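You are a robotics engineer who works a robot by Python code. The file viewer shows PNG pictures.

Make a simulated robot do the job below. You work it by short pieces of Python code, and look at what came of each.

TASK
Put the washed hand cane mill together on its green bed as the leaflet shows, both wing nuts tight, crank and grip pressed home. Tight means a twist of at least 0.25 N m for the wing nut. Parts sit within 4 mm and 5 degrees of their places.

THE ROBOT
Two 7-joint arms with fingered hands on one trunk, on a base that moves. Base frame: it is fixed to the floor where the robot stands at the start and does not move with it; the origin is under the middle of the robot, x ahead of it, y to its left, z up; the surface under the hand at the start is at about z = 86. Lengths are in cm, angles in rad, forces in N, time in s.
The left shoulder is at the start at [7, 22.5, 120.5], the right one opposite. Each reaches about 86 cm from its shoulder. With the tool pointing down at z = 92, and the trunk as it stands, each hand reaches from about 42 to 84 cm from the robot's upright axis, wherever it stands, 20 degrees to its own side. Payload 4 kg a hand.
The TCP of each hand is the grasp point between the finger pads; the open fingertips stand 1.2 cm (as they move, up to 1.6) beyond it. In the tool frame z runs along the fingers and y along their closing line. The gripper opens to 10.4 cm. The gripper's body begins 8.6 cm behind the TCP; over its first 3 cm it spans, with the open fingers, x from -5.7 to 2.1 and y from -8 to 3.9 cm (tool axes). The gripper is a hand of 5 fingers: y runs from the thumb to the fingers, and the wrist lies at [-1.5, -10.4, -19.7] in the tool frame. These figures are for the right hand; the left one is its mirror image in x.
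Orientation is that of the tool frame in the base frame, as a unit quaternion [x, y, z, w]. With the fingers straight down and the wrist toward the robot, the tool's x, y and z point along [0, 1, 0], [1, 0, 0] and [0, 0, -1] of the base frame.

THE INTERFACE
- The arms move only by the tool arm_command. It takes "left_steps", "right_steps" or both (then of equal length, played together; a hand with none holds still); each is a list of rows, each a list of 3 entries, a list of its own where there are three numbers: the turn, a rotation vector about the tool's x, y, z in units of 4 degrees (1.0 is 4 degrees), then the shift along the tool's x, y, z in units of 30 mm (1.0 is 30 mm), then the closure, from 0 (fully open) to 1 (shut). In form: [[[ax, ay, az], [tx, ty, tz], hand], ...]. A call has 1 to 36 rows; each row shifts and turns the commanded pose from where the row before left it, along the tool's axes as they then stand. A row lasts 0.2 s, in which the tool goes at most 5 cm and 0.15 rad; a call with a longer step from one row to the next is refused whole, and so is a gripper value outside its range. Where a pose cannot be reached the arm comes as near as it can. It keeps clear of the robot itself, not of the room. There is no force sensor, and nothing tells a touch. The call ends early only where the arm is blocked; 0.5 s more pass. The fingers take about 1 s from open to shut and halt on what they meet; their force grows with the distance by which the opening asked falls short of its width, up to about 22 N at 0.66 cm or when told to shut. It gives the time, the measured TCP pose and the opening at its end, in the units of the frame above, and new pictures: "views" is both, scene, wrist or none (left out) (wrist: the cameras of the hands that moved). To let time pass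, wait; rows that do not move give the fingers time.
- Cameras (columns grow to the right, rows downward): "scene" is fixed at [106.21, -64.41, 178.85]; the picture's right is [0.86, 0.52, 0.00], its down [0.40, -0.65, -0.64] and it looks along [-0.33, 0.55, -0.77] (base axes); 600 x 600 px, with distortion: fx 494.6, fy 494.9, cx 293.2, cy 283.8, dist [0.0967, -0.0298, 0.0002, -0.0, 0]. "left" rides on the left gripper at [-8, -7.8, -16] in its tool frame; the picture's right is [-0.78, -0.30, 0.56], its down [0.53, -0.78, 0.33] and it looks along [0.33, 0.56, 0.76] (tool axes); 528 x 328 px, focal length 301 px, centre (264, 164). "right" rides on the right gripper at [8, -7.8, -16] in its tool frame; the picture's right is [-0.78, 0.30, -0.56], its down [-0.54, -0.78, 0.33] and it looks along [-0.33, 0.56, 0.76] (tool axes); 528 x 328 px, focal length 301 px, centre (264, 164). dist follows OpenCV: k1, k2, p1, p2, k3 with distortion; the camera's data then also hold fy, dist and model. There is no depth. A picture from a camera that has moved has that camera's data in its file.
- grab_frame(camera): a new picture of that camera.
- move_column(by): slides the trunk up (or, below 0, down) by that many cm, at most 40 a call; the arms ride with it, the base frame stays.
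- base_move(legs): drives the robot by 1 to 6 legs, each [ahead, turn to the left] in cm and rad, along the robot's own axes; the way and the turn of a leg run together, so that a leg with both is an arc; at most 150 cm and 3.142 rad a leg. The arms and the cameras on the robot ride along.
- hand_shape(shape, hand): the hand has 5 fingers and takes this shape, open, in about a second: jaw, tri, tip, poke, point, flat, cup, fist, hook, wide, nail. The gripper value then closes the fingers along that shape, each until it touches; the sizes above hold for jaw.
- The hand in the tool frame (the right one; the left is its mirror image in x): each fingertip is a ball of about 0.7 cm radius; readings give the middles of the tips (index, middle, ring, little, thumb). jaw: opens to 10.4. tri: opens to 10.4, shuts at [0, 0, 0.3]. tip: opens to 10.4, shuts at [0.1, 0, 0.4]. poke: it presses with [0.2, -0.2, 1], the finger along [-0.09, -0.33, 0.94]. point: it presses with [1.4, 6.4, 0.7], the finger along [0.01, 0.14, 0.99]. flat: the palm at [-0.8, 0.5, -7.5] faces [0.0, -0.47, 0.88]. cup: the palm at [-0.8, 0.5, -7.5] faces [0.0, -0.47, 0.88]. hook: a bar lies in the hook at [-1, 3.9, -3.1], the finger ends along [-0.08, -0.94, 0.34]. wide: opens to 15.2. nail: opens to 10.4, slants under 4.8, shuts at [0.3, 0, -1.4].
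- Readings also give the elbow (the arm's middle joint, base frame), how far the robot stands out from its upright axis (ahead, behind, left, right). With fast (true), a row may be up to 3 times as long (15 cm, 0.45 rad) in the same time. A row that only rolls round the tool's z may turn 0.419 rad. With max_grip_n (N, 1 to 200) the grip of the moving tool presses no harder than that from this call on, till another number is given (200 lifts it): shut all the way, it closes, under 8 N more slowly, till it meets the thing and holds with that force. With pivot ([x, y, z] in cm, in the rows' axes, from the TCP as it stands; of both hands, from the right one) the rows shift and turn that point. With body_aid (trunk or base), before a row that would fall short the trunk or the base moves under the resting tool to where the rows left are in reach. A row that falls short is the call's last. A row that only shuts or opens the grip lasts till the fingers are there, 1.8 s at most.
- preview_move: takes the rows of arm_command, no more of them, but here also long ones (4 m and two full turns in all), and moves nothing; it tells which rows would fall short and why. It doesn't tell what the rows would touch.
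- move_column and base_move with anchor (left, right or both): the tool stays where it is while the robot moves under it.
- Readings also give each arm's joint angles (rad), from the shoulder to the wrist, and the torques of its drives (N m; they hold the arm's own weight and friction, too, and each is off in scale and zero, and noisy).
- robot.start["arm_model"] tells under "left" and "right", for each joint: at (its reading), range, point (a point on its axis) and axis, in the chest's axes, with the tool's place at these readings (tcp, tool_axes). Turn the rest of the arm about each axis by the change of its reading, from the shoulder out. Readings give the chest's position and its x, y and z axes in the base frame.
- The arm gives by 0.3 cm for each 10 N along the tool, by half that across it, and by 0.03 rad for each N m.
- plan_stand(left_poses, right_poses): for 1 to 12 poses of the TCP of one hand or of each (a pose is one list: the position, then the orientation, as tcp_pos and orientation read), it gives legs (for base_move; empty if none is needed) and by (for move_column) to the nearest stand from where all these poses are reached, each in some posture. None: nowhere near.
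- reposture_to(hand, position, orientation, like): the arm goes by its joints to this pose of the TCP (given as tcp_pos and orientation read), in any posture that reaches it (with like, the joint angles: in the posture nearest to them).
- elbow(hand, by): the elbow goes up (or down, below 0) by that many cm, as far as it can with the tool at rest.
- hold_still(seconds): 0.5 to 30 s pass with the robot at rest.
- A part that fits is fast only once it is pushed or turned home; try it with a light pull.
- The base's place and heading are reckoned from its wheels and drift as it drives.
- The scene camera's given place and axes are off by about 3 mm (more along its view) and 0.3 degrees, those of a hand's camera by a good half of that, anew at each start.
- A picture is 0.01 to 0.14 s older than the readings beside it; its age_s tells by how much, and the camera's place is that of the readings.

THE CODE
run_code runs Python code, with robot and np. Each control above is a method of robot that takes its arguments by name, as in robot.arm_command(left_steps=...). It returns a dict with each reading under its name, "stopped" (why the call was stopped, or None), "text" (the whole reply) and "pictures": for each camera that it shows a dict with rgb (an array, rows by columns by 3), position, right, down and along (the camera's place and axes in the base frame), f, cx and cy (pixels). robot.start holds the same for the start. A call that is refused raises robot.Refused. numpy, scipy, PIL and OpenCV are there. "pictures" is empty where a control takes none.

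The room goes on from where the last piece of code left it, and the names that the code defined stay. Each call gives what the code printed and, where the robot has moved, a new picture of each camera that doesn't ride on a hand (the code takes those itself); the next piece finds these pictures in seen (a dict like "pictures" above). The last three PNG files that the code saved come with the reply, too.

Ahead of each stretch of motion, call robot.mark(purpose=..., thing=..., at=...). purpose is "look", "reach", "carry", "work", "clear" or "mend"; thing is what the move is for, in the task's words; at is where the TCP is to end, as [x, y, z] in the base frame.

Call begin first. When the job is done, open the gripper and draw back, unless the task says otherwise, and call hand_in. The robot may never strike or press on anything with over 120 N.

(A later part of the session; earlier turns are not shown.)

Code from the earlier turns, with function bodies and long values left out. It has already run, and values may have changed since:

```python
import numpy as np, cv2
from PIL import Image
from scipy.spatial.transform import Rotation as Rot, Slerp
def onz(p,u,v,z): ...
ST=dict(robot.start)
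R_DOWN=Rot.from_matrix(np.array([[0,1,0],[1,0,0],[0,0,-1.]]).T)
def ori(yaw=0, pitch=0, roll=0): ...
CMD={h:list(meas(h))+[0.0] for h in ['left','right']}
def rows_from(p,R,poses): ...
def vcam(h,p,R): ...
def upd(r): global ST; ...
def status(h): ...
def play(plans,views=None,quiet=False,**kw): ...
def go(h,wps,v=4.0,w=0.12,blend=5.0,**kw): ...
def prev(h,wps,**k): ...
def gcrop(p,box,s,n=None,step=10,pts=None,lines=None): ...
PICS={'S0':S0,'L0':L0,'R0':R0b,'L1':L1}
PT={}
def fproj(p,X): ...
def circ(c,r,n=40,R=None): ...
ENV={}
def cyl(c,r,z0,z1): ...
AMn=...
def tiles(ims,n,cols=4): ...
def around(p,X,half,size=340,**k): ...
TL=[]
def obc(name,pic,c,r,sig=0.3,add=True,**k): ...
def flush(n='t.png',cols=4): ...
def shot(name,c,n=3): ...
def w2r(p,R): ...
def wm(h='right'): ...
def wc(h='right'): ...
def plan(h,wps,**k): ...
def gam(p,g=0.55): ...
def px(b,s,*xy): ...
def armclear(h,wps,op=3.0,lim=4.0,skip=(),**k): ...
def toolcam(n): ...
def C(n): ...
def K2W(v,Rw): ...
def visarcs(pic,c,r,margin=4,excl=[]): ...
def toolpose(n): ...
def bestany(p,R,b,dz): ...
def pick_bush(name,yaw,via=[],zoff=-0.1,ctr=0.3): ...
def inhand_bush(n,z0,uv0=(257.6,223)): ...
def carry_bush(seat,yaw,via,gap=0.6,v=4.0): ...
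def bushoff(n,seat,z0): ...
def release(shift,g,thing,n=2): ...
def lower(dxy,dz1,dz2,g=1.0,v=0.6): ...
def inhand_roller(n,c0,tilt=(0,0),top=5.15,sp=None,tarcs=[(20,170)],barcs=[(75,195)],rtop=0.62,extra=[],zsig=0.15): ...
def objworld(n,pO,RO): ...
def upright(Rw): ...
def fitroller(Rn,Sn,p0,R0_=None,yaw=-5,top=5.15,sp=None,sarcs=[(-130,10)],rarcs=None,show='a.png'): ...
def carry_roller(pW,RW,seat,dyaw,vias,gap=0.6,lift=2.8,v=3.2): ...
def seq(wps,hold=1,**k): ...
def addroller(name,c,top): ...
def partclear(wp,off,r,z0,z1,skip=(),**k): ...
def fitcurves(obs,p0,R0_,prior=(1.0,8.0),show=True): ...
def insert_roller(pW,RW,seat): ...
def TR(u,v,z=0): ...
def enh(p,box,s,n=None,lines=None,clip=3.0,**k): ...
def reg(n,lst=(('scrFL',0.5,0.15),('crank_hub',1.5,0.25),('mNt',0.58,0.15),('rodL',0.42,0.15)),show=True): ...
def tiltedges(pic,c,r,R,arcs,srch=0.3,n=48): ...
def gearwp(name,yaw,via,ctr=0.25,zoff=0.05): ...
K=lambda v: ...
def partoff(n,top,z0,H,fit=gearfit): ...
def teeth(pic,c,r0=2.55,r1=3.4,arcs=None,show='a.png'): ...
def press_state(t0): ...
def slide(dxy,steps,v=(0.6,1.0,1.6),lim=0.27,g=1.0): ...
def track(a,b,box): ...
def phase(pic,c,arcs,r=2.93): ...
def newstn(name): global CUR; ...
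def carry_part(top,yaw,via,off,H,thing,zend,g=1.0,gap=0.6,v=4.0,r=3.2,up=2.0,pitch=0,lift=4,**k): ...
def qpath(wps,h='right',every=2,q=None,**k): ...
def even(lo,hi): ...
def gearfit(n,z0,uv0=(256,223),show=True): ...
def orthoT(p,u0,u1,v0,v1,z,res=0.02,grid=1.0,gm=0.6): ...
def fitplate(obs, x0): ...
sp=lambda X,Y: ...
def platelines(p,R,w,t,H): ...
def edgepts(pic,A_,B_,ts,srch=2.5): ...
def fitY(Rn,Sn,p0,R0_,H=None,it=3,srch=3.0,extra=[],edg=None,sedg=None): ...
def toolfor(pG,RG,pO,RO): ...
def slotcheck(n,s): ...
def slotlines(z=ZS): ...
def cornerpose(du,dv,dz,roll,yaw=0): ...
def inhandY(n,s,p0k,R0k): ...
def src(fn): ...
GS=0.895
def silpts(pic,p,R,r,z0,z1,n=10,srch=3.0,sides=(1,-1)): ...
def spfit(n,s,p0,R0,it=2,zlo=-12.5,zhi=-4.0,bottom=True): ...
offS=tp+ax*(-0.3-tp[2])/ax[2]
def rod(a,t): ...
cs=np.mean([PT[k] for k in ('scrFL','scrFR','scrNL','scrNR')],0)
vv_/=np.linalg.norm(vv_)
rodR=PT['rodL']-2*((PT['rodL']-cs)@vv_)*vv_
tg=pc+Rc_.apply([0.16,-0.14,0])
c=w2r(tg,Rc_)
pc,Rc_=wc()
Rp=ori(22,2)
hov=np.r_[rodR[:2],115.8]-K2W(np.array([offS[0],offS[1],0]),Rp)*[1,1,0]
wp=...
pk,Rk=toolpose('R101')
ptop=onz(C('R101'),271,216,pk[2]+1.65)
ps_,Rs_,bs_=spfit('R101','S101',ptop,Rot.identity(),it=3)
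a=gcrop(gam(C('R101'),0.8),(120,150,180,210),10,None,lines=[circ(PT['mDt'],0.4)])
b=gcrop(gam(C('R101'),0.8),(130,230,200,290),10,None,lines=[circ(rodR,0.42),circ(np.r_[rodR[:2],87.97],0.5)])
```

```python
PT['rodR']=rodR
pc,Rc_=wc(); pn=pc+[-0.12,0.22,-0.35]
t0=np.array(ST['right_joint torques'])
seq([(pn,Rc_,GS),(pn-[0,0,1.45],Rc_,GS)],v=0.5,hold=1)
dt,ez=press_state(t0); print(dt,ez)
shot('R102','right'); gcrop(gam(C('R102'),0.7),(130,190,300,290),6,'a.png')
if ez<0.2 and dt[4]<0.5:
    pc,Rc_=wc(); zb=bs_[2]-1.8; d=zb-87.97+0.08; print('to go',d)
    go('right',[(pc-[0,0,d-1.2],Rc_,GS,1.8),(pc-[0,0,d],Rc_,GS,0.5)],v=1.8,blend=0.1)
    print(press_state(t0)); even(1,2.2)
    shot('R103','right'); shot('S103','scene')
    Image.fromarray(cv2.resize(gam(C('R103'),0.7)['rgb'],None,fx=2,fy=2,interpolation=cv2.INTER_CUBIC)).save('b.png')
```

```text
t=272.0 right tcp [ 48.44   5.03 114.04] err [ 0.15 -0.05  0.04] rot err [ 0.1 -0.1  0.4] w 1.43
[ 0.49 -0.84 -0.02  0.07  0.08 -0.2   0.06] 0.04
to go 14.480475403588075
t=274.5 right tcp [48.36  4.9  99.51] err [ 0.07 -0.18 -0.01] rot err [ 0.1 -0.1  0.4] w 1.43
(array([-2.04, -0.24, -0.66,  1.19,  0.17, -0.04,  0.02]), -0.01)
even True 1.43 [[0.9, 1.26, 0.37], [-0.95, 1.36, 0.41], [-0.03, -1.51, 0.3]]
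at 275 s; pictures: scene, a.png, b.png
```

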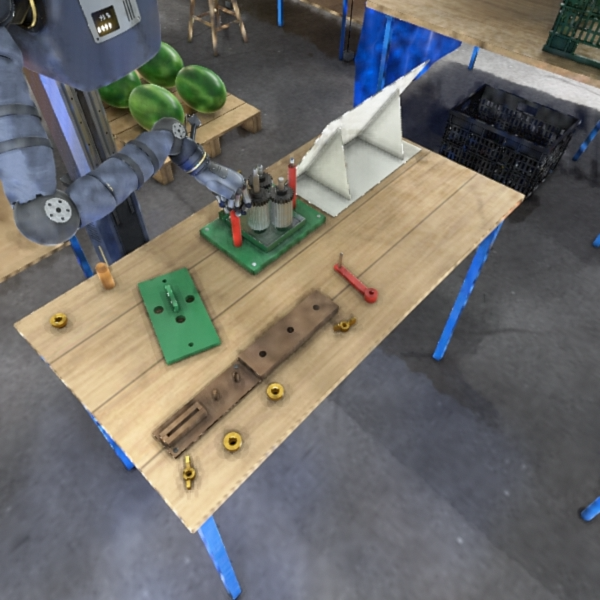

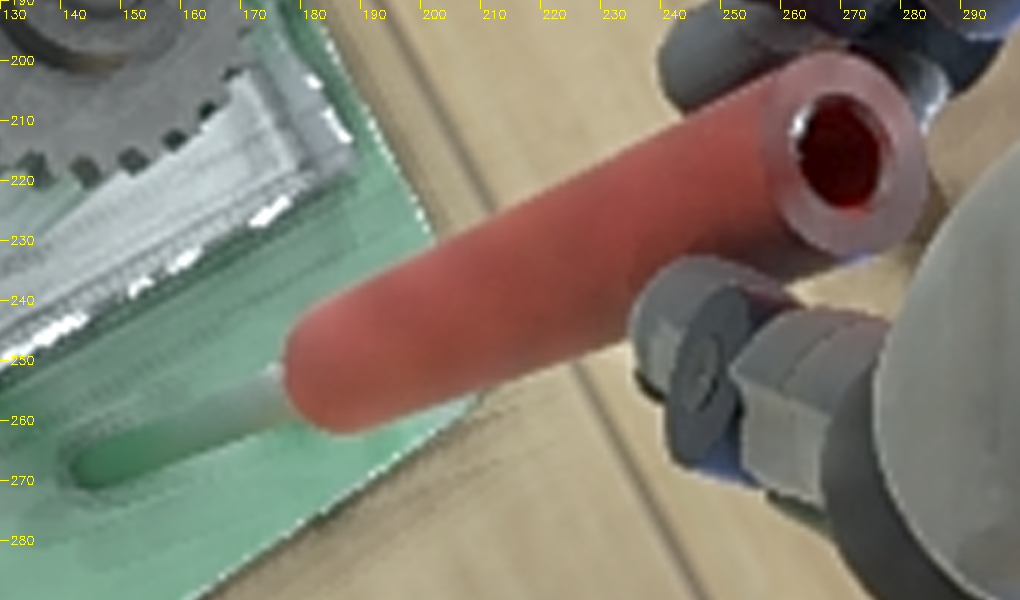

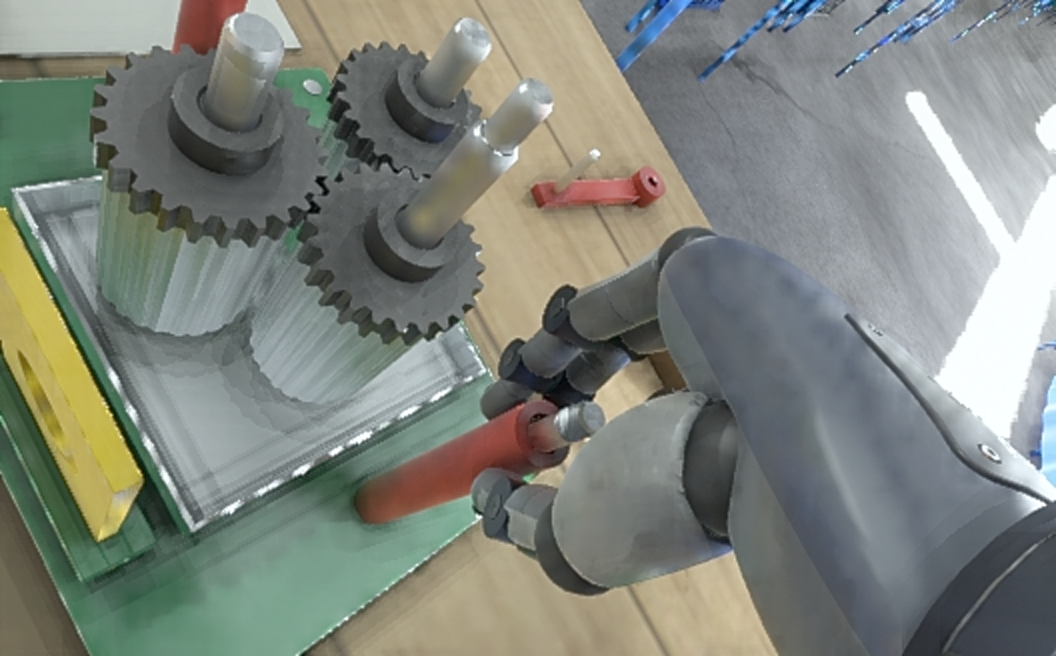

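```python
reg('R103',lst=(('scrFL',0.5,0.2),('crank_hub',1.5,0.25),('mFt',0.58,0.15),('mNt',0.58,0.15),('mDt',0.38,0.15)),show=False)
obc('rodR','R103',rodR,0.42,add=False,srch=0.15); TL.clear()
cc=np.array([47.5,-18.8,88.0]); out=[]
for n in PICS:
    if PICS[n]['cam']=='scene': continue
    p=C(n); u,v=fproj(p,cc)[0]; d=(cc-p['position'])@p['along']
    if 8<u<520 and 8<v<320 and 5<d<90:
        im=around(p,cc,14,size=300); cv2.putText(im,'%s %d'%(n,d),(4,16),0,0.55,(255,255,0),1); TL.append(im)
print(len(TL)); 
if TL: flush('a.png',cols=5)
gcrop(C('S103'),(85,240,230,370),7,'b.png')
```

```text
scrFL R103 [60.54 24.63 88.07] r 0.49 rms 0.009
crank_hub R103 [83.93  8.11 87.91] r 1.51 rms 0.013
mFt R103 [ 54.27  16.08 103.52] r 0.58 rms 0.011
mNt R103 [ 47.11  17.6  103.54] r 0.58 rms 0.010
mDt R103 [ 49.81  12.19 107.11] r 0.37 rms 0.010
  big L0 gear3_old [-1.9 -0.2]
  big R45 mFt [-0.9 -0.9]
  big R55 mDt [ 0.8 -0.9]
cost 112.5 n 497 {'scene': [-0.01, 0.04, 0.81, 0.17, -0.12, 0.17], 'left': [0.03, -0.02, -0.09, 0.15, -0.12, 0.02], 'right': [-0.04, -0.24, -0.12, -0.04, -0.14, -0.23]} {'B': [-0.19, -0.13, -0.04], 'M': [-0.21, -0.07, 0.01], 'B2': [-0.21, 0.03, -0.13], 'C': [-0.14, -0.08, -0.16], 'M2': [-0.19, -0.08, -0.15]}
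rodR R103 [ 48.12   4.74 103.37] r 0.46 rms 0.022
13
at 275 s; pictures: a.png, b.png
```

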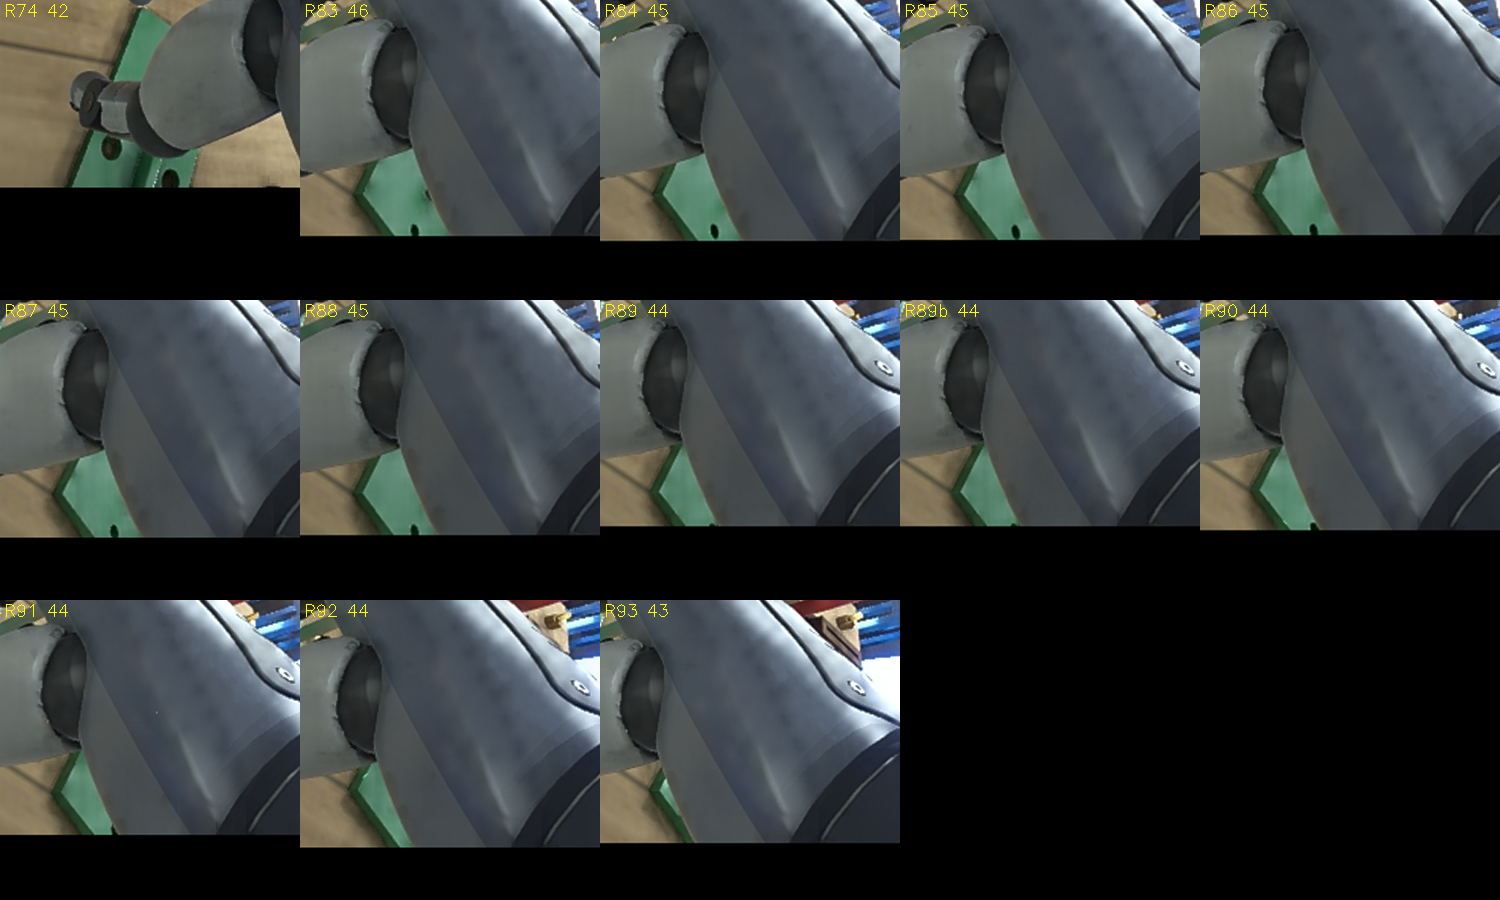

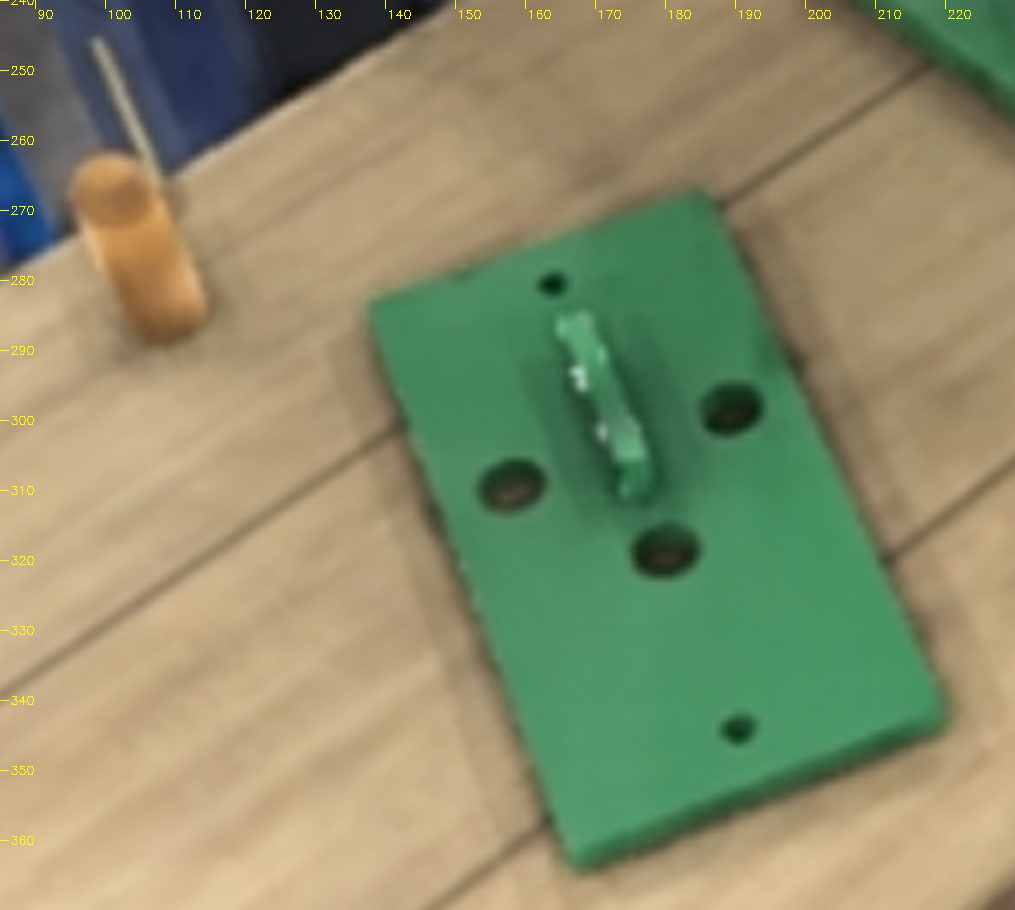

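```python
names=['S97','S98','S99','S101','S103']
avg=dict(C('S103')); avg['rgb']=np.mean([PICS[n]['rgb'].astype(float) for n in names],0).astype(np.uint8)
PICS['Savg']=dict(PICS['S103'],rgb=avg['rgb'])
p=C('Savg'); zt=87.15; H_={}
for nm,(u,v),r in (('L',(163.8,280.6),0.55),('R',(190.3,344),0.55),('N',(158,309.3),1.08),('F',(189.4,298.4),1.08),('D',(179.9,318.6),1.08)):
    c,r2=obc('tp'+nm,'Savg',onz(p,u,v,zt),r,add=False,srch=0.3); H_[nm]=c
flush('r.png',5)
mid=(H_['L']+H_['R'])/2; ev=(H_['L']-H_['R']); print('dist',np.linalg.norm(ev)); ev/=np.linalg.norm(ev); eu=np.array([ev[1],-ev[0],0]); print('mid',mid.round(2),'heading of R',np.degrees(np.arctan2(-ev[1],-ev[0])))
loc=lambda X:np.array([(X-mid)@eu,(X-mid)@ev,X[2]-zt]).round(2)
for k in H_: print(k,loc(H_[k]))
for uv_ in ((137.3,283),(186,266.5),(220.5,341.5),(166.3,361.5),(175.6,311.7),(173.5,311.5),(178.3,310)): print(uv_,loc(onz(p,*uv_,zt)))
m2=(PT['rodL']+PT['rodR'])/2; v2=(PT['rodL']-PT['rodR']); v2/=np.linalg.norm(v2); u2=np.array([v2[1],-v2[0],0])
for k in ('bushN','bushF','bushD','mNt','mFt','mDt'): print(k,np.array([(PT[k]-m2)@u2,(PT[k]-m2)@v2]).round(2))
for h in (2,2.5,3,3.5): print(h,[loc(onz(p,*q,zt+h)) for q in ((164.3,285.8),(169.3,284.3),(172.3,306),(177.2,304.5))])
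gcrop(gam(p,0.8),(150,275,195,325),18,'b.png',step=5)
p=C('R74'); gcrop(gam(p,0.8),(200,220,340,328),7,'a.png')
```

```text
tpL Savg [ 39.81 -13.91  87.15] r 0.45 rms 0.009
tpR Savg [ 56.6  -24.79  87.15] r 0.49 rms 0.008
tpN Savg [ 44.38 -21.2   87.15] r 1.09 rms 0.006
tpF Savg [ 48.41 -15.03  87.15] r 1.09 rms 0.007
tpD Savg [ 50.32 -20.67  87.15] r 1.08 rms 0.006
dist 20.010918487001376
mid [ 48.21 -19.35  87.15] heading of R -32.957989476809495
L [-0.   10.01  0.  ]
R [ -0.   -10.01   0.  ]
N [-3.64  2.2  -0.  ]
F [3.73 2.18 0.  ]
D [ 0.04 -2.49  0.  ]
(137.3, 283) [-5.83 11.97  0.  ]
(186, 266.5) [ 6.14 12.08  0.  ]
(220.5, 341.5) [  6.05 -12.21   0.  ]
(166.3, 361.5) [ -5.88 -11.92   0.  ]
(175.6, 311.7) [-0.28 -0.17  0.  ]
(173.5, 311.5) [-0.69  0.09  0.  ]
(178.3, 310) [0.41 0.03 0.  ]
bushN [-3.74  2.24]
bushF [3.69 2.24]
bushD [-0.02 -2.45]
mNt [-3.66  2.29]
mFt [3.69 2.3 ]
mDt [ 0.11 -2.47]
2 [array([-0.5,  6.6,  2. ]), array([0.66, 6.54, 2.  ]), array([-0.59,  0.1 ,  2.  ]), array([0.52, 0.03, 2.  ])]
2.5 [array([-0.54,  6.15,  2.5 ]), array([0.62, 6.09, 2.5 ]), array([-0.62, -0.31,  2.5 ]), array([ 0.48, -0.38,  2.5 ])]
3 [array([-0.57,  5.71,  3.  ]), array([0.59, 5.65, 3.  ]), array([-0.65, -0.72,  3.  ]), array([ 0.44, -0.79,  3.  ])]
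3.5 [array([-0.6 ,  5.26,  3.5 ]), array([0.55, 5.2 , 3.5 ]), array([-0.68, -1.13,  3.5 ]), array([ 0.41, -1.2 ,  3.5 ])]
at 275 s; pictures: r.png, b.png, a.png
```

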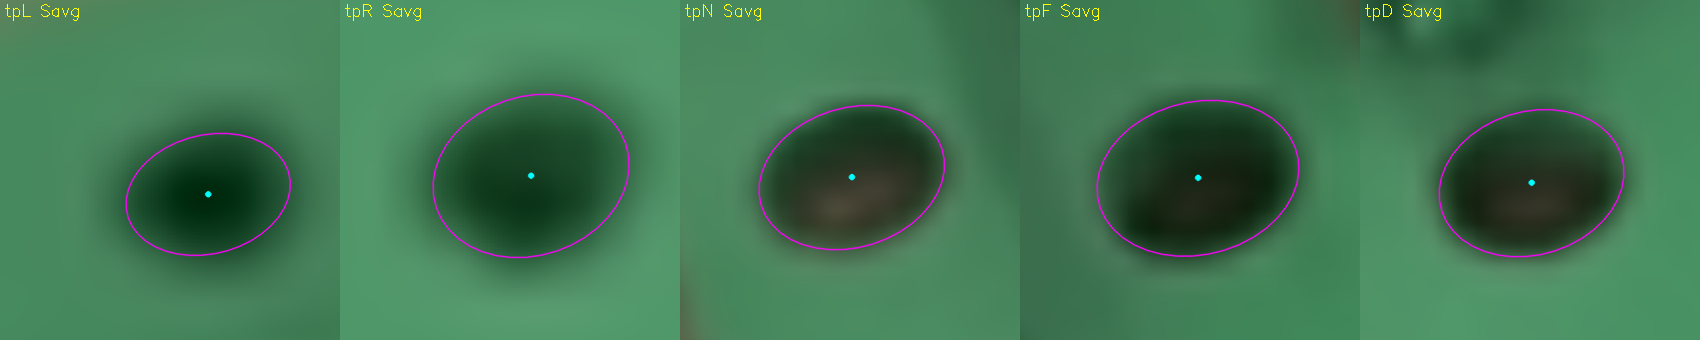

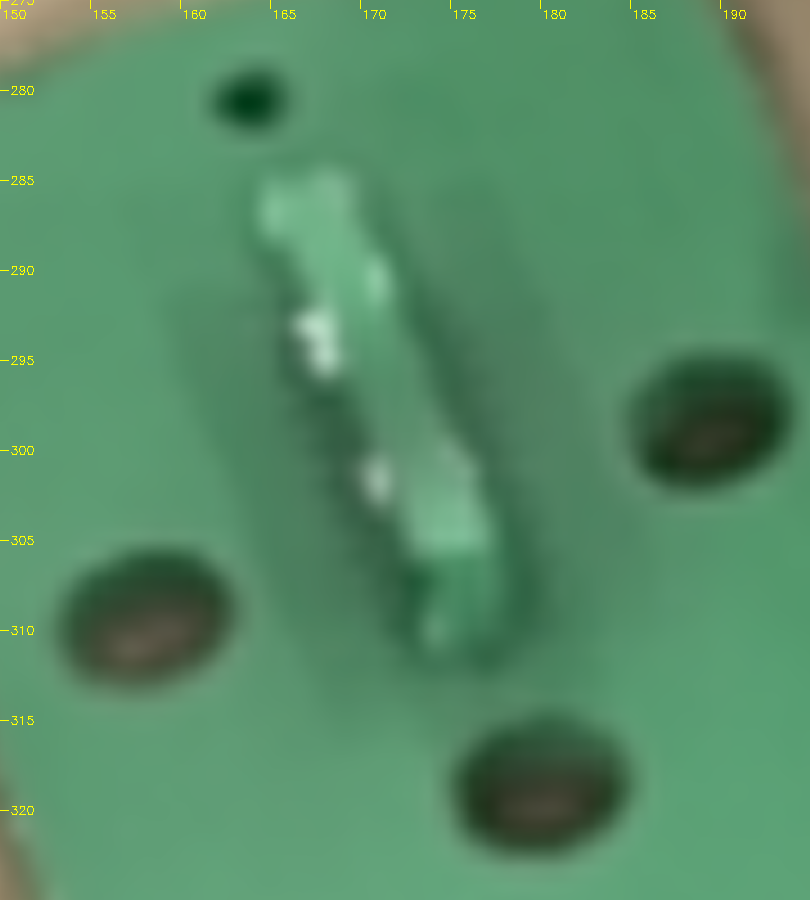

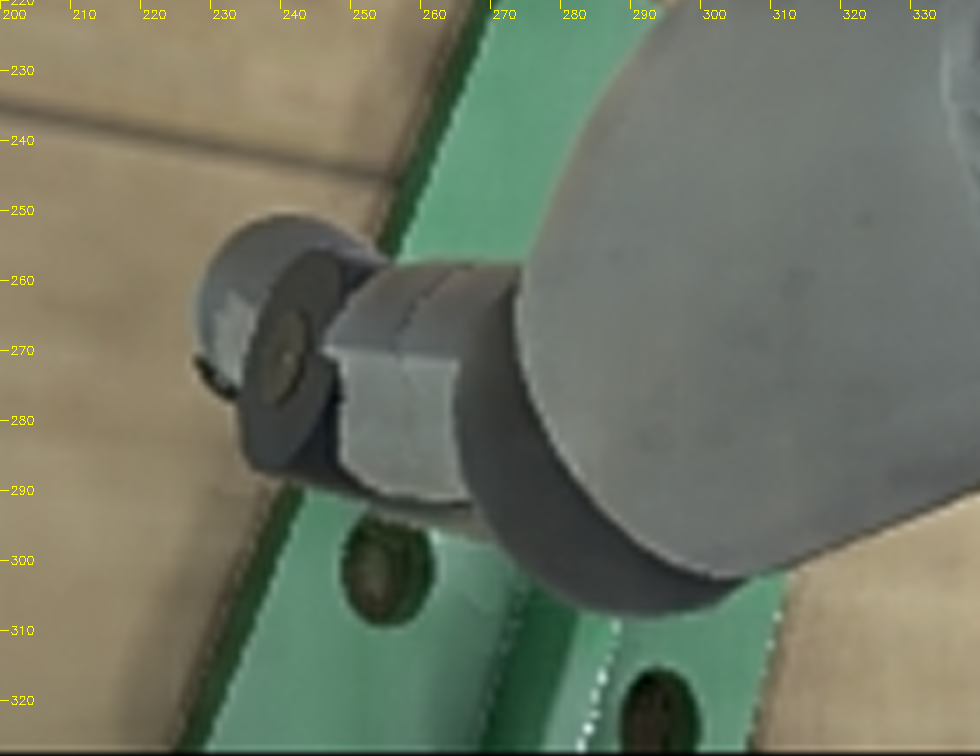

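```python
PM=mid.copy(); PR=Rot.from_euler('z',np.degrees(np.arctan2(eu[1],eu[0])),degrees=True)
def finlines(p,R,h=2.1,w=0.55,v0=-0.05,v1=6.5):
    L=[np.array([[-w,v0,z],[w,v0,z],[w,v1,z],[-w,v1,z],[-w,v0,z]]) for z in (0,h)]
    L+=[np.array([[-6,-12,0],[6,-12,0],[6,12,0],[-6,12,0],[-6,-12,0]])]
    L+=[circ([a,b,0],r) for a,b,r in HOLES.values()]
    out=[]
    for l in L:
        l=np.concatenate([np.linspace(l[i],l[i+1],8 if len(l)<10 else 2) for i in range(len(l)-1)]); out.append(p+R.apply(l))
    return out
HOLES={'L':(0,10,0.55),'R':(0,-10,0.55),'N':(-3.7,2.22,1.08),'F':(3.7,2.22,1.08),'D':(0,-2.47,1.08)}
a=gcrop(gam(C('R74'),0.8),(230,270,320,328),10,'a.png',lines=finlines(PM,PR))
shot('L103','left'); Image.fromarray(cv2.resize(gam(C('L103'),0.7)['rgb'],None,fx=2,fy=2,interpolation=cv2.INTER_CUBIC)).save('b.png')
pw,Rw=wm(); print(pw, ST['right_fingertips'])
TL.clear()
for n,r_ in (('S97','R97'),('S101','R101'),('S103','R103'),('S100','R100'),('S95','R95')):
    pk,Rk=toolpose(r_); Rw=Rk*R_DOWN
    pts=pk+Rw.apply(PICS[r_]['tips']); ln=[pk+Rw.apply(np.array([[x,2.8,-6.2],[x,1.45,-2.4+dz],[x+0.1,-0.9,-3.2+dz],[x+0.2,-0.75,-5.46+dz]])) for x,dz in ((-2.8,0),(-4.2,-0.8))]
    TL.append(around(gam(C(n),0.7),pk+[0,0,3],8,size=400,pts=pts,lines=ln))
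flush('c.png',3)
```

```text
[48.17314768  4.73137494 99.51      ] [[0.9, 1.26, 0.37], [-0.95, 1.36, 0.41], [-2.52, -0.43, -6.58], [-3.69, -0.54, -7.04], [-0.03, -1.51, 0.3]]
at 275 s; pictures: a.png, b.png, c.png
```

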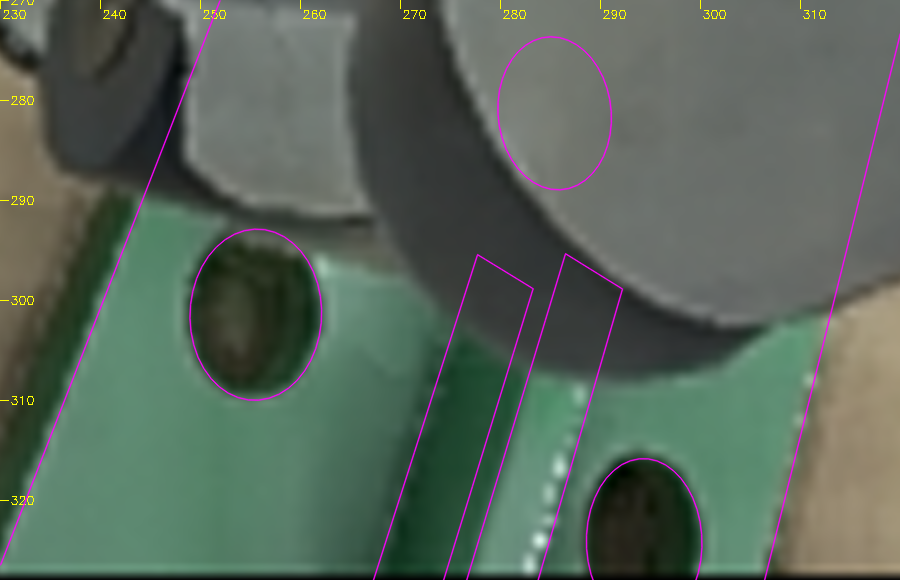

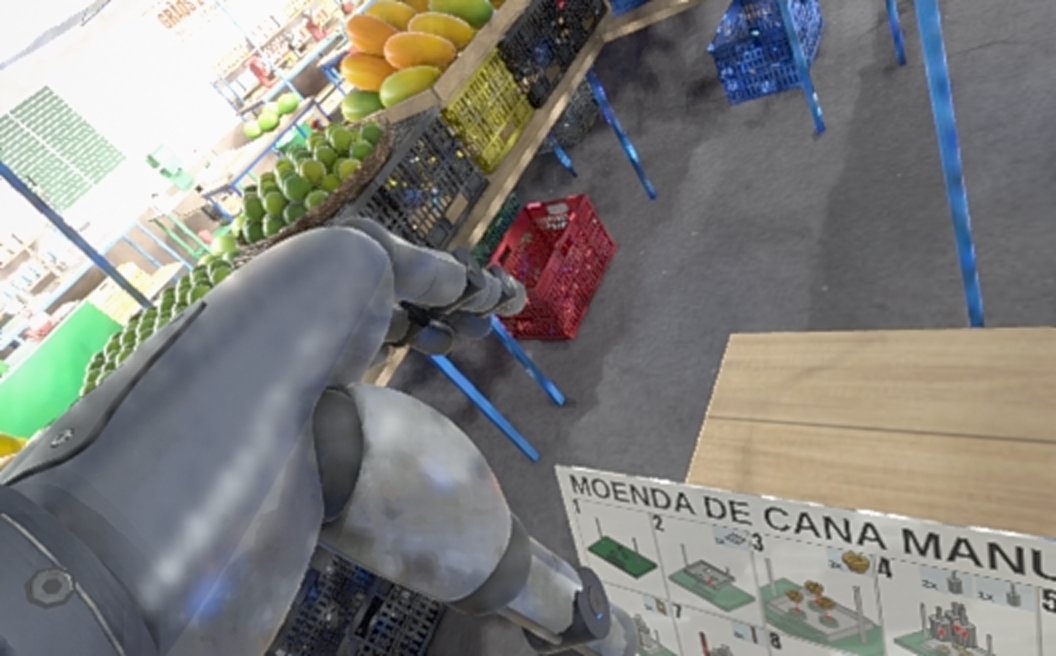

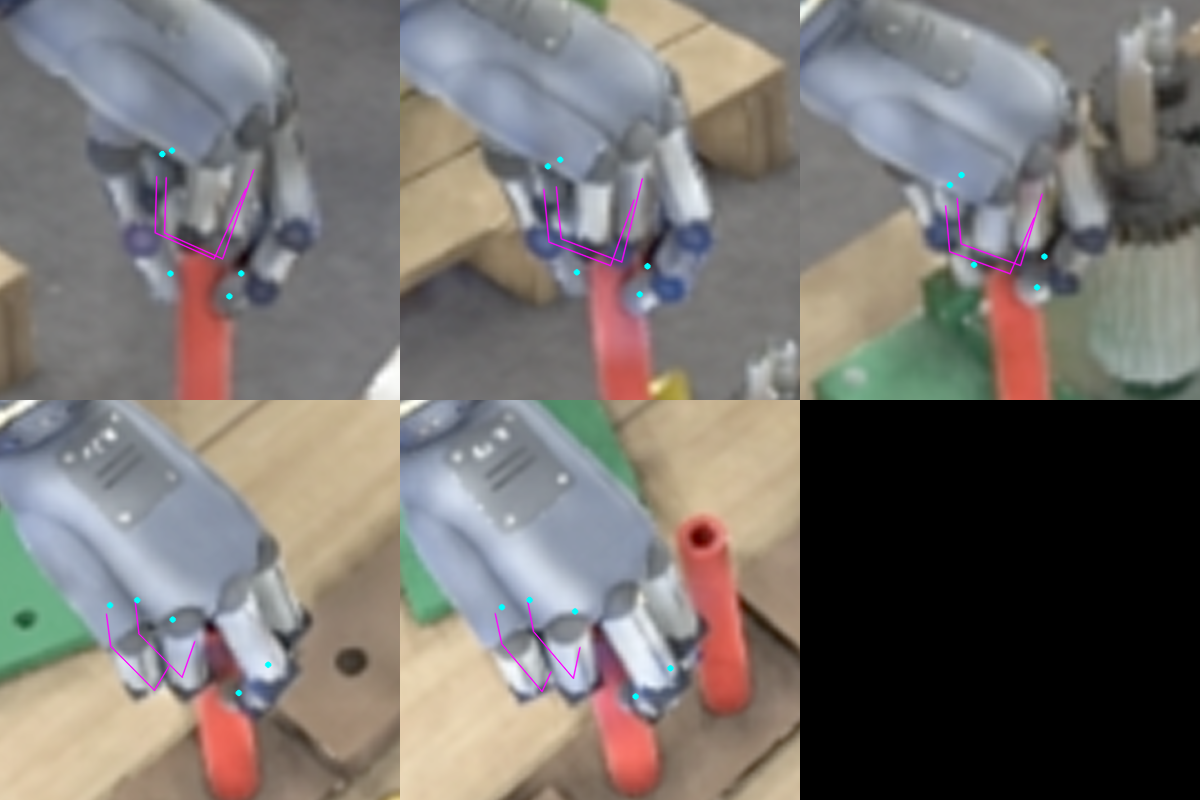

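```python
ENV['spR']=cyl(PT['rodR'],1.05,88,101.2)
m2=(PT['rodL']+PT['rodR'])/2; MILL=np.r_[m2[:2],102.38]; MYAW=np.degrees(np.arctan2(u2[1],u2[0])); MR=Rot.from_euler('z',MYAW,degrees=True); PYAW=np.degrees(np.arctan2(eu[1],eu[0])); print(MILL,MYAW,PYAW)
def tpw(roll,vT=1.3,h=1.45):
    pc,Rc_=wc(); off=np.array([0,vT,h]); Rg=ori(PYAW,0,roll); tg=PM+PR.apply(off); Rp=ori(MYAW,0,roll); tp_=MILL+MR.apply(off)
    reach=[(pc+[0,0,7],Rc_,0.66,2.5),([48,-8,104],ori(38,0,roll/2),0.62,4.0),(tg+[0,0,4],Rg,0.62,3.0),(tg,Rg,0.68,1.3)]
    carry=[(tg+[0,0,10],Rg,1.0,2.5),([53,-9,111],ori(25,0,roll),1.0,3.0),(tp_+[0,0,8],Rp,1.0,3.0),(tp_,Rp,1.0,1.5)]
    return reach,carry
for roll in (-18,-12):
    reach,carry=tpw(roll)
    prev('right',reach+carry,blend=3); qpath(reach+carry,every=4,blend=3)
print(AMn['right']['lo'],AMn['right']['hi'])
```

```text
[ 50.24867035  14.54143362 102.38      ] -12.242059784055963 57.042010523190505
36 every row is in reach
[ 48.   5. 101.] [ 0.73  0.48 -1.65  2.11  0.03 -1.38  1.34] [ 40. -32. 122.]
[ 48.  -1. 105.] [ 0.83  0.66 -1.64  2.31  0.14 -1.38  1.19] [ 40. -37. 126.]
[ 48. -12. 100.] [ 0.83  1.04 -1.8   2.26 -0.02 -0.89  0.94] [ 33. -45. 132.]
[ 47. -18.  92.] [ 0.71  1.12 -1.83  2.01 -0.34 -0.53  0.94] [ 30. -47. 132.]
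[ 47. -19.  91.] [ 0.68  1.1  -1.82  1.96 -0.38 -0.51  0.97] [ 30. -47. 131.]
[ 48. -17. 100.] [ 0.89  1.21 -1.87  2.26 -0.08 -0.71  0.81] [ 30. -48. 135.]
[ 52. -11. 108.] [ 1.    0.92 -1.69  2.39  0.19 -1.35  1.  ] [ 38. -43. 132.]
[ 52.  -1. 111.] [ 1.01  0.42 -1.59  2.24  0.32 -1.87  1.29] [ 46. -30. 128.]
[ 51.  10. 112.] [ 1.41 -0.13 -1.88  1.83  0.9  -1.88  1.96] [ 52. -12. 139.]
[ 51.  16. 109.] [ 1.34 -0.25 -1.9   1.55  0.94 -1.88  2.02] [ 50.  -6. 137.]
[ 51.  16. 104.] [ 1.16 -0.26 -1.92  1.45  0.75 -1.88  1.95] [ 48.  -6. 131.]
36 every row is in reach
[ 48.   5. 101.] [ 0.73  0.48 -1.65  2.11  0.03 -1.38  1.34] [ 40. -32. 122.]
[ 48.  -1. 105.] [ 0.83  0.68 -1.63  2.31  0.16 -1.35  1.2 ] [ 40. -37. 126.]
[ 48. -12. 100.] [ 0.84  1.06 -1.77  2.24  0.07 -0.8   0.91] [ 33. -46. 132.]
[ 47. -18.  92.] [ 0.74  1.13 -1.82  1.98 -0.15 -0.41  0.85] [ 30. -47. 132.]
[ 47. -19.  91.] [ 0.71  1.12 -1.8   1.94 -0.19 -0.39  0.87] [ 30. -47. 132.]
[ 48. -17. 100.] [ 0.95  1.23 -1.88  2.23  0.09 -0.6   0.75] [ 30. -48. 136.]
[ 52. -11. 108.] [ 1.04  0.98 -1.71  2.39  0.28 -1.2   1.02] [ 37. -44. 134.]
[ 52.  -1. 111.] [ 1.04  0.49 -1.6   2.28  0.36 -1.79  1.35] [ 46. -32. 129.]
[ 51.  10. 112.] [ 1.33 -0.04 -1.81  1.91  0.77 -1.87  1.95] [ 52. -15. 136.]
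[ 51.  16. 109.] [ 1.33 -0.25 -1.88  1.64  0.88 -1.86  2.08] [ 51.  -8. 136.]
[ 51.  16. 104.] [ 1.24 -0.27 -1.98  1.54  0.81 -1.78  2.09] [ 50.  -7. 133.]
[-1.15192 -0.40143 -2.56563  0.03491 -2.86234 -2.00713 -3.00197] [2.96706 2.56563 2.56563 2.51327 2.86234 2.00713 3.00197]
at 275 s; pictures: scene
```

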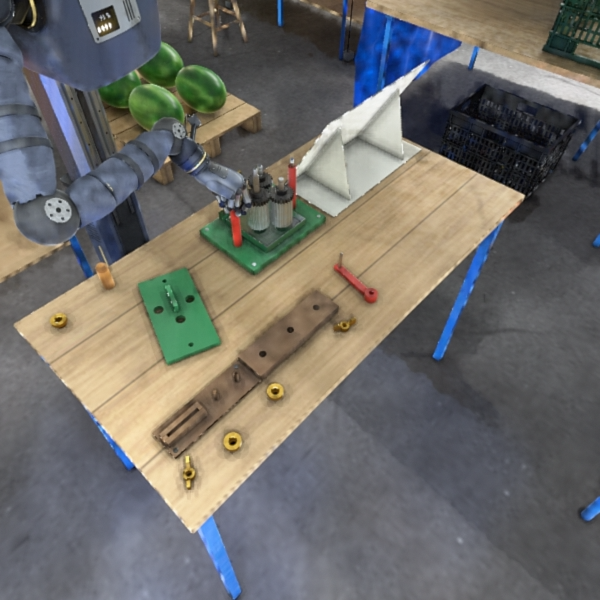

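```python
for roll in (-24,-30):
    reach,carry=tpw(roll); print(roll); prev('right',reach+carry,blend=3)
reach,carry=tpw(-17)
armclear('right',reach,op=4,blend=3,skip=('rodR','spR'))
armclear('right',reach[2:3]+carry,op=1,blend=3,skip=())
v_=vcam('right',carry[-1][0],carry[-1][1])
for k,(a,b,r) in HOLES.items(): print(k,fproj(v_,MILL+MR.apply([a,b,0])).round(0))
print([fproj(v_,MILL+MR.apply([a,b,0])).round(0).tolist() for a,b in ((-6,12),(6,12),(6,0),(-6,0))])
```

```text
-24
36 right hand would fall short: row 35, 36 (row 35: the arm would meet the robot's body; short by 1.3 cm and 0.0 rad; the last pose is in reach with the trunk moved by -5.0 cm; with body_aid the robot looks for a place from which the rows are in reach)
right fingertips at the last pose, as now bent (base frame): [[52.2, 16.2, 103.1], [51.9, 14.6, 103.8], [50.5, 16.3, 110.8], [50.2, 15.4, 111.8], [49.3, 16.0, 103.5]]
-30
36 right hand would fall short: row 31, 32, 33, 34, 35, 36 (row 31: the arm would meet the robot's body; short by 0.8 cm and 0.017 rad; no clear posture reaches the last pose from here; it does with the tool turned by [0.209, 0.122, -0.087] rad about the base axes; with body_aid the robot looks for a place from which the rows are in reach)
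right fingertips at the last pose, as now bent (base frame): [[52.2, 16.1, 103.0], [51.9, 14.6, 103.9], [50.6, 17.0, 110.7], [50.4, 16.3, 111.8], [49.3, 16.0, 103.5]]
clearance {'mD': (1.7, 'fing', [48.0, 5.0, 101.0])} | joint margin 0.17 end q [ 0.62  1.06 -1.78  1.88 -0.42 -0.46  1.01] elbow [ 30. -46. 130.]
clearance {'rodR': (0.2, 'fing', [48.0, 4.0, 99.0]), 'mD': (0.9, 'curl', [51.0, 16.0, 104.0]), 'spR': (-0.3, 'fing', [48.0, 4.0, 99.0]), 'mN': (1.3, 'thumb', [51.0, 16.0, 104.0]), 'mF': (0.9, 'fing', [51.0, 16.0, 104.0])} | joint margin -0.18 end q [ 0.87 -0.23 -1.65  1.47  0.32 -2.03  1.69] elbow [ 44.  -9. 124.]
L [[136. 132.]]
R [[322. 286.]]
N [[210. 267.]]
F [[251. 167.]]
D [[274. 246.]]
[[[2.0, 215.0]], [[163.0, 35.0]], [[277.0, 162.0]], [[221.0, 322.0]]]
at 275 s; pictures: scene
```

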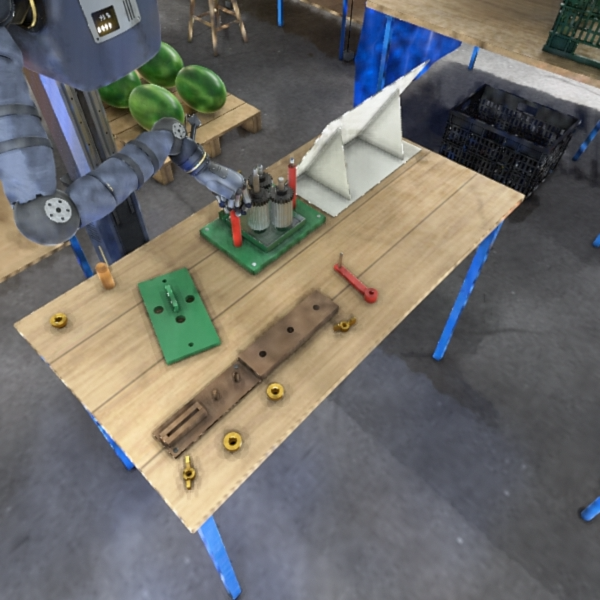

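```python
def shifted(wps,d): return [(np.array(w[0],float)+d,)+tuple(w[1:]) for w in wps]
def prevq(wps,**k):
    ps=plan('right',wps,**k)
    if len(ps)>36: ps=[ps[int(round(i))] for i in np.linspace(0,len(ps)-1,36)]
    t=robot.preview_move(right_steps=rows_from(CMD['right'][0],CMD['right'][1],ps))['text']; return 'ok' if 'every row' in t else t.split('\n')[0][:170]
for d in ([0,0,5],[0,0,9],[0,-6,0],[0,-10,0],[0,-10,6],[3,-6,5]):
    for roll in (-17,-24,-30):
        reach,carry=tpw(roll); print(d,roll,prevq(reach[:1]+shifted(reach[1:]+carry,np.array(d)),blend=3))
```

```text
[0, 0, 5] -17 ok
[0, 0, 5] -24 ok
[0, 0, 5] -30 right hand would fall short: row 31, 32, 33, 34, 35, 36 (row 31: the arm would meet the robot's body; short by 0.8 cm and 0.017 rad; no clear posture reaches the last pos
[0, 0, 9] -17 right hand would fall short: row 6, 7, 19, 20, 21, 22, 23, 24, 25, 26, 27, 28 (row 6: joint 4 at its end (1 is at the shoulder); short by 0.8 cm and 0.017 rad; another po
[0, 0, 9] -24 right hand would fall short: row 6, 7, 8, 19, 20, 21, 22, 23, 24, 25, 26, 27, 28, 29, 30 (row 6: joint 4 at its end (1 is at the shoulder); short by 1.3 cm and 0.035 rad;
[0, 0, 9] -30 right hand would fall short: row 6, 7, 8, 19, 20, 21, 22, 23, 24, 25, 26, 27, 28, 29, 30, 31, 32, 33, 34, 35, 36 (row 6: joint 4 at its end (1 is at the shoulder); short 
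[0, -6, 0] -17 ok
[0, -6, 0] -24 ok
[0, -6, 0] -30 ok
[0, -10, 0] -17 ok
[0, -10, 0] -24 ok
[0, -10, 0] -30 ok
[0, -10, 6] -17 right hand would fall short: row 24, 25, 26, 27 (row 24: joint 4 at its end (1 is at the shoulder); short by 3.4 cm and 0.122 rad; another posture of the arm reaches the 
[0, -10, 6] -24 right hand would fall short: row 23, 24, 25, 26, 27, 28, 29, 30, 31 (row 23: joint 4 at its end (1 is at the shoulder); short by 2.3 cm and 0.07 rad; another posture of t
[0, -10, 6] -30 right hand would fall short: row 8, 22, 23, 24, 25, 26, 27, 28, 29, 30, 31, 32 (row 8: joint 4 at its end (1 is at the shoulder); short by 2.9 cm and 0.052 rad; another p
[3, -6, 5] -17 ok
[3, -6, 5] -24 ok
[3, -6, 5] -30 ok
at 275 s; pictures: scene
```

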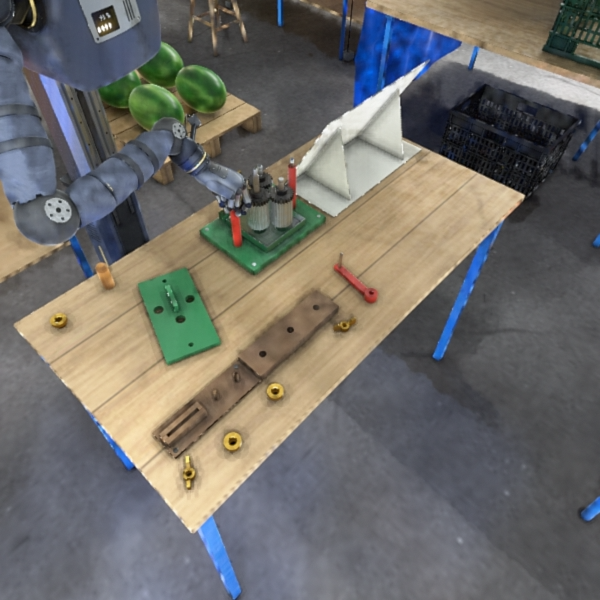

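```python
ROLL=-17
reach,carry=tpw(ROLL); tg=reach[-1][0]; Rg=reach[-1][1]
release([0,0,0.0],0.70,'spacer',n=2)
if ST['right_grip_width']>2.7:
    robot.mark(purpose='reach',thing='top plate',at=[float(x) for x in tg])
    pc,Rc_=wc()
    wp=[(pc+[0,0,7],Rc_,0.66,2.5),([48,-8,104.5],ori(38,0,ROLL/2),0.64,4.0),(tg+[0,0,8.5],Rg,0.62,3.0)]
    go('right',wp,blend=3)
    r=robot.move_column(by=-5); upd(r); 
    for h in CMD: CMD[h][0]=CMD[h][0]-[0,0,5]
    print(r['stopped'],status('right'),status('left'),ST['chest position'])
    shot('R104','right'); shot('S104','scene')
    Image.fromarray(cv2.resize(gam(C('R104'),0.7)['rgb'],None,fx=2,fy=2,interpolation=cv2.INTER_CUBIC)).save('a.png')
    gcrop(gam(C('R104'),0.7),(0,0,528,328),2,'b.png',lines=finlines(PM,PR,h=2.0,w=0.5),step=None)
```

```text
t=275.9 right tcp [48.45  4.89 99.51] err [ 0.16 -0.19 -0.01] rot err [ 0.2 -0.   0.4] w 3.19
t=279.1 right tcp [ 47.59 -18.57  97.1 ] err [ 0.23 -0.09 -0.  ] rot err [-0.3 -0.2  0.4] w 3.94
None right tcp [ 47.62 -18.69  92.21] err [ 0.26 -0.21  0.11] rot err [-0.3 -0.2  0.4] w 3.94 left tcp [ 52.49  51.88 134.26] err [-0.05  0.15  0.19] rot err [ 0.1 -0.1  0. ] w 10.35 [13.34, 4.45, 139.16]
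at 280 s; pictures: scene, a.png, b.png
```

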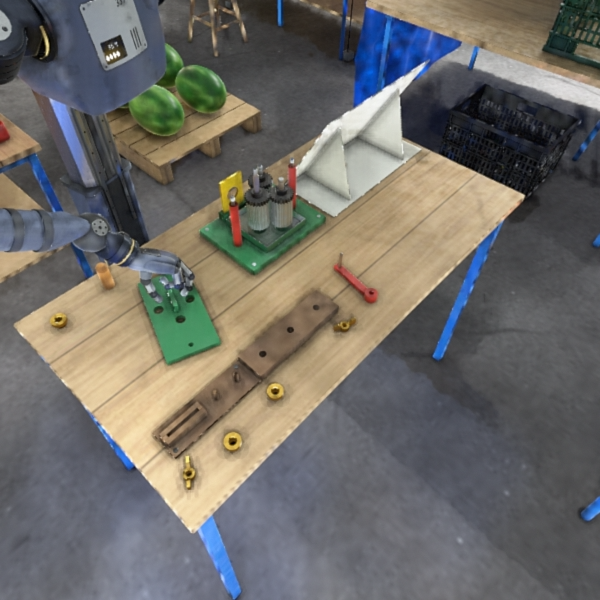

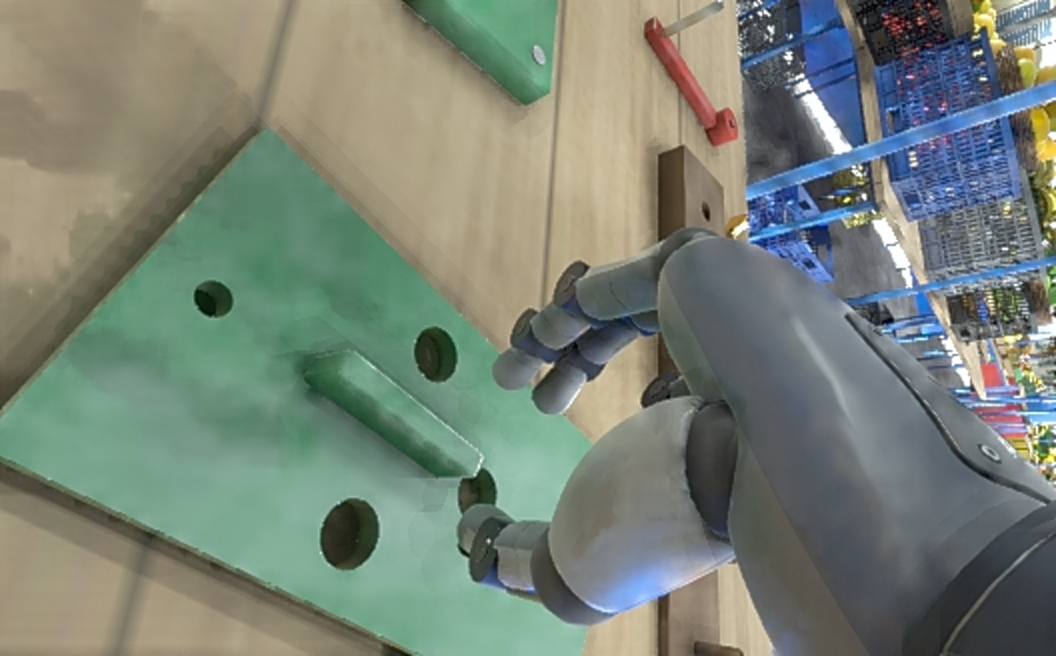

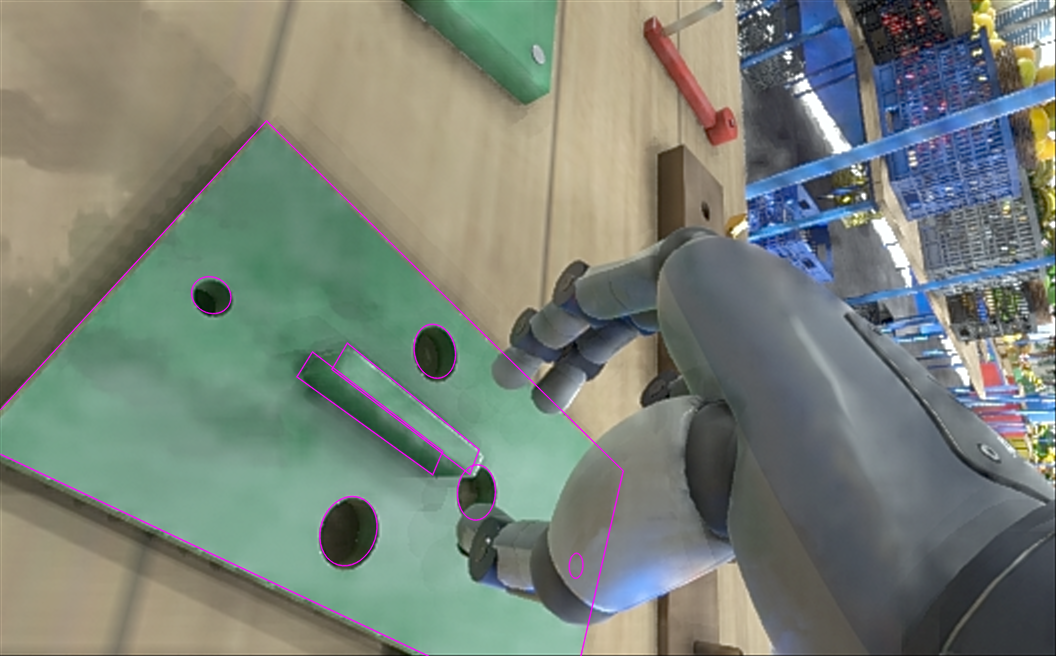

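```python
HOLES['L']=(0,10,0.53); HOLES['R']=(0,-10,0.53)
def platefit(n,p0,R0,holes='LNF',edges_=(((6,11.5),(6,3)),((-5.5,12),(5.5,12)),((-6,11.5),(-6,3))),it=2,s=None,sh='LR',prior=(1.0,6.0),srch=4.0,extra=[]):
    p,R=p0,R0
    for k in range(it):
        obs=list(extra)
        for h in holes:
            a,b,r=HOLES[h]; obs.append((circ([a,b,0],r),n,tiltedges(n,p+R.apply([a,b,0]),r,R,[(0,360)],srch=0.3 if k==0 else 0.13,n=24),0.6))
        for (a,b) in edges_:
            A_=np.array([*a,0.]);B_=np.array([*b,0.]); obs.append((np.array([A_-(B_-A_)*0.3,B_+(B_-A_)*0.3]),n,edgepts(n,p+R.apply(A_),p+R.apply(B_),np.linspace(0,1,8),srch=srch if k==0 else 1.8),1.2))
        p,R=fitcurves(obs,p,R,prior=prior,show=k==it-1)
    return p,R
pP,RP=platefit('R104',PM,PR,it=3,prior=(1.0,np.array([0.3,0.3,3])))
cam=C('R104')
for h in 'LNF':
    a,b,r=HOLES[h]; c,r2=obc(h,'R104',pP+RP.apply([a,b,0]),r,add=False,srch=0.12); print('   local',RP.inv().apply(c-pP).round(2))
flush('r.png',3)
gcrop(gam(cam,0.7),(140,160,260,250),9,'a.png',lines=finlines(pP,RP,h=2.0,w=0.5,v0=-0.1,v1=6.35))
pk,Rk=toolpose('R104'); print('tcp in plate frame',RP.inv().apply(pk-pP).round(2),'tool euler',(RP.inv()*Rk).as_euler('ZYX',degrees=True).round(1))
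```

```text
pose [ 48.22 -19.46  87.18] euler zyx [56.84  0.23 -0.25] sd [0.02 0.01 0.03 0.2  0.19 0.11] rms [0.8, 0.9, 0.7, 0.3, 1.0, 0.2]
L R104 [ 39.87 -14.    87.14] r 0.55 rms 0.005
   local [-0.    9.97 -0.  ]
N R104 [ 44.34 -21.33  87.19] r 1.12 rms 0.006
   local [-3.69  2.23  0.  ]
F R104 [ 48.38 -15.16  87.16] r 1.11 rms 0.011
   local [ 3.68  2.22 -0.  ]
tcp in plate frame [-0.06  1.2   4.99] tool euler [  0.4  -0.1 -17. ]
at 280 s; pictures: r.png, a.png
```

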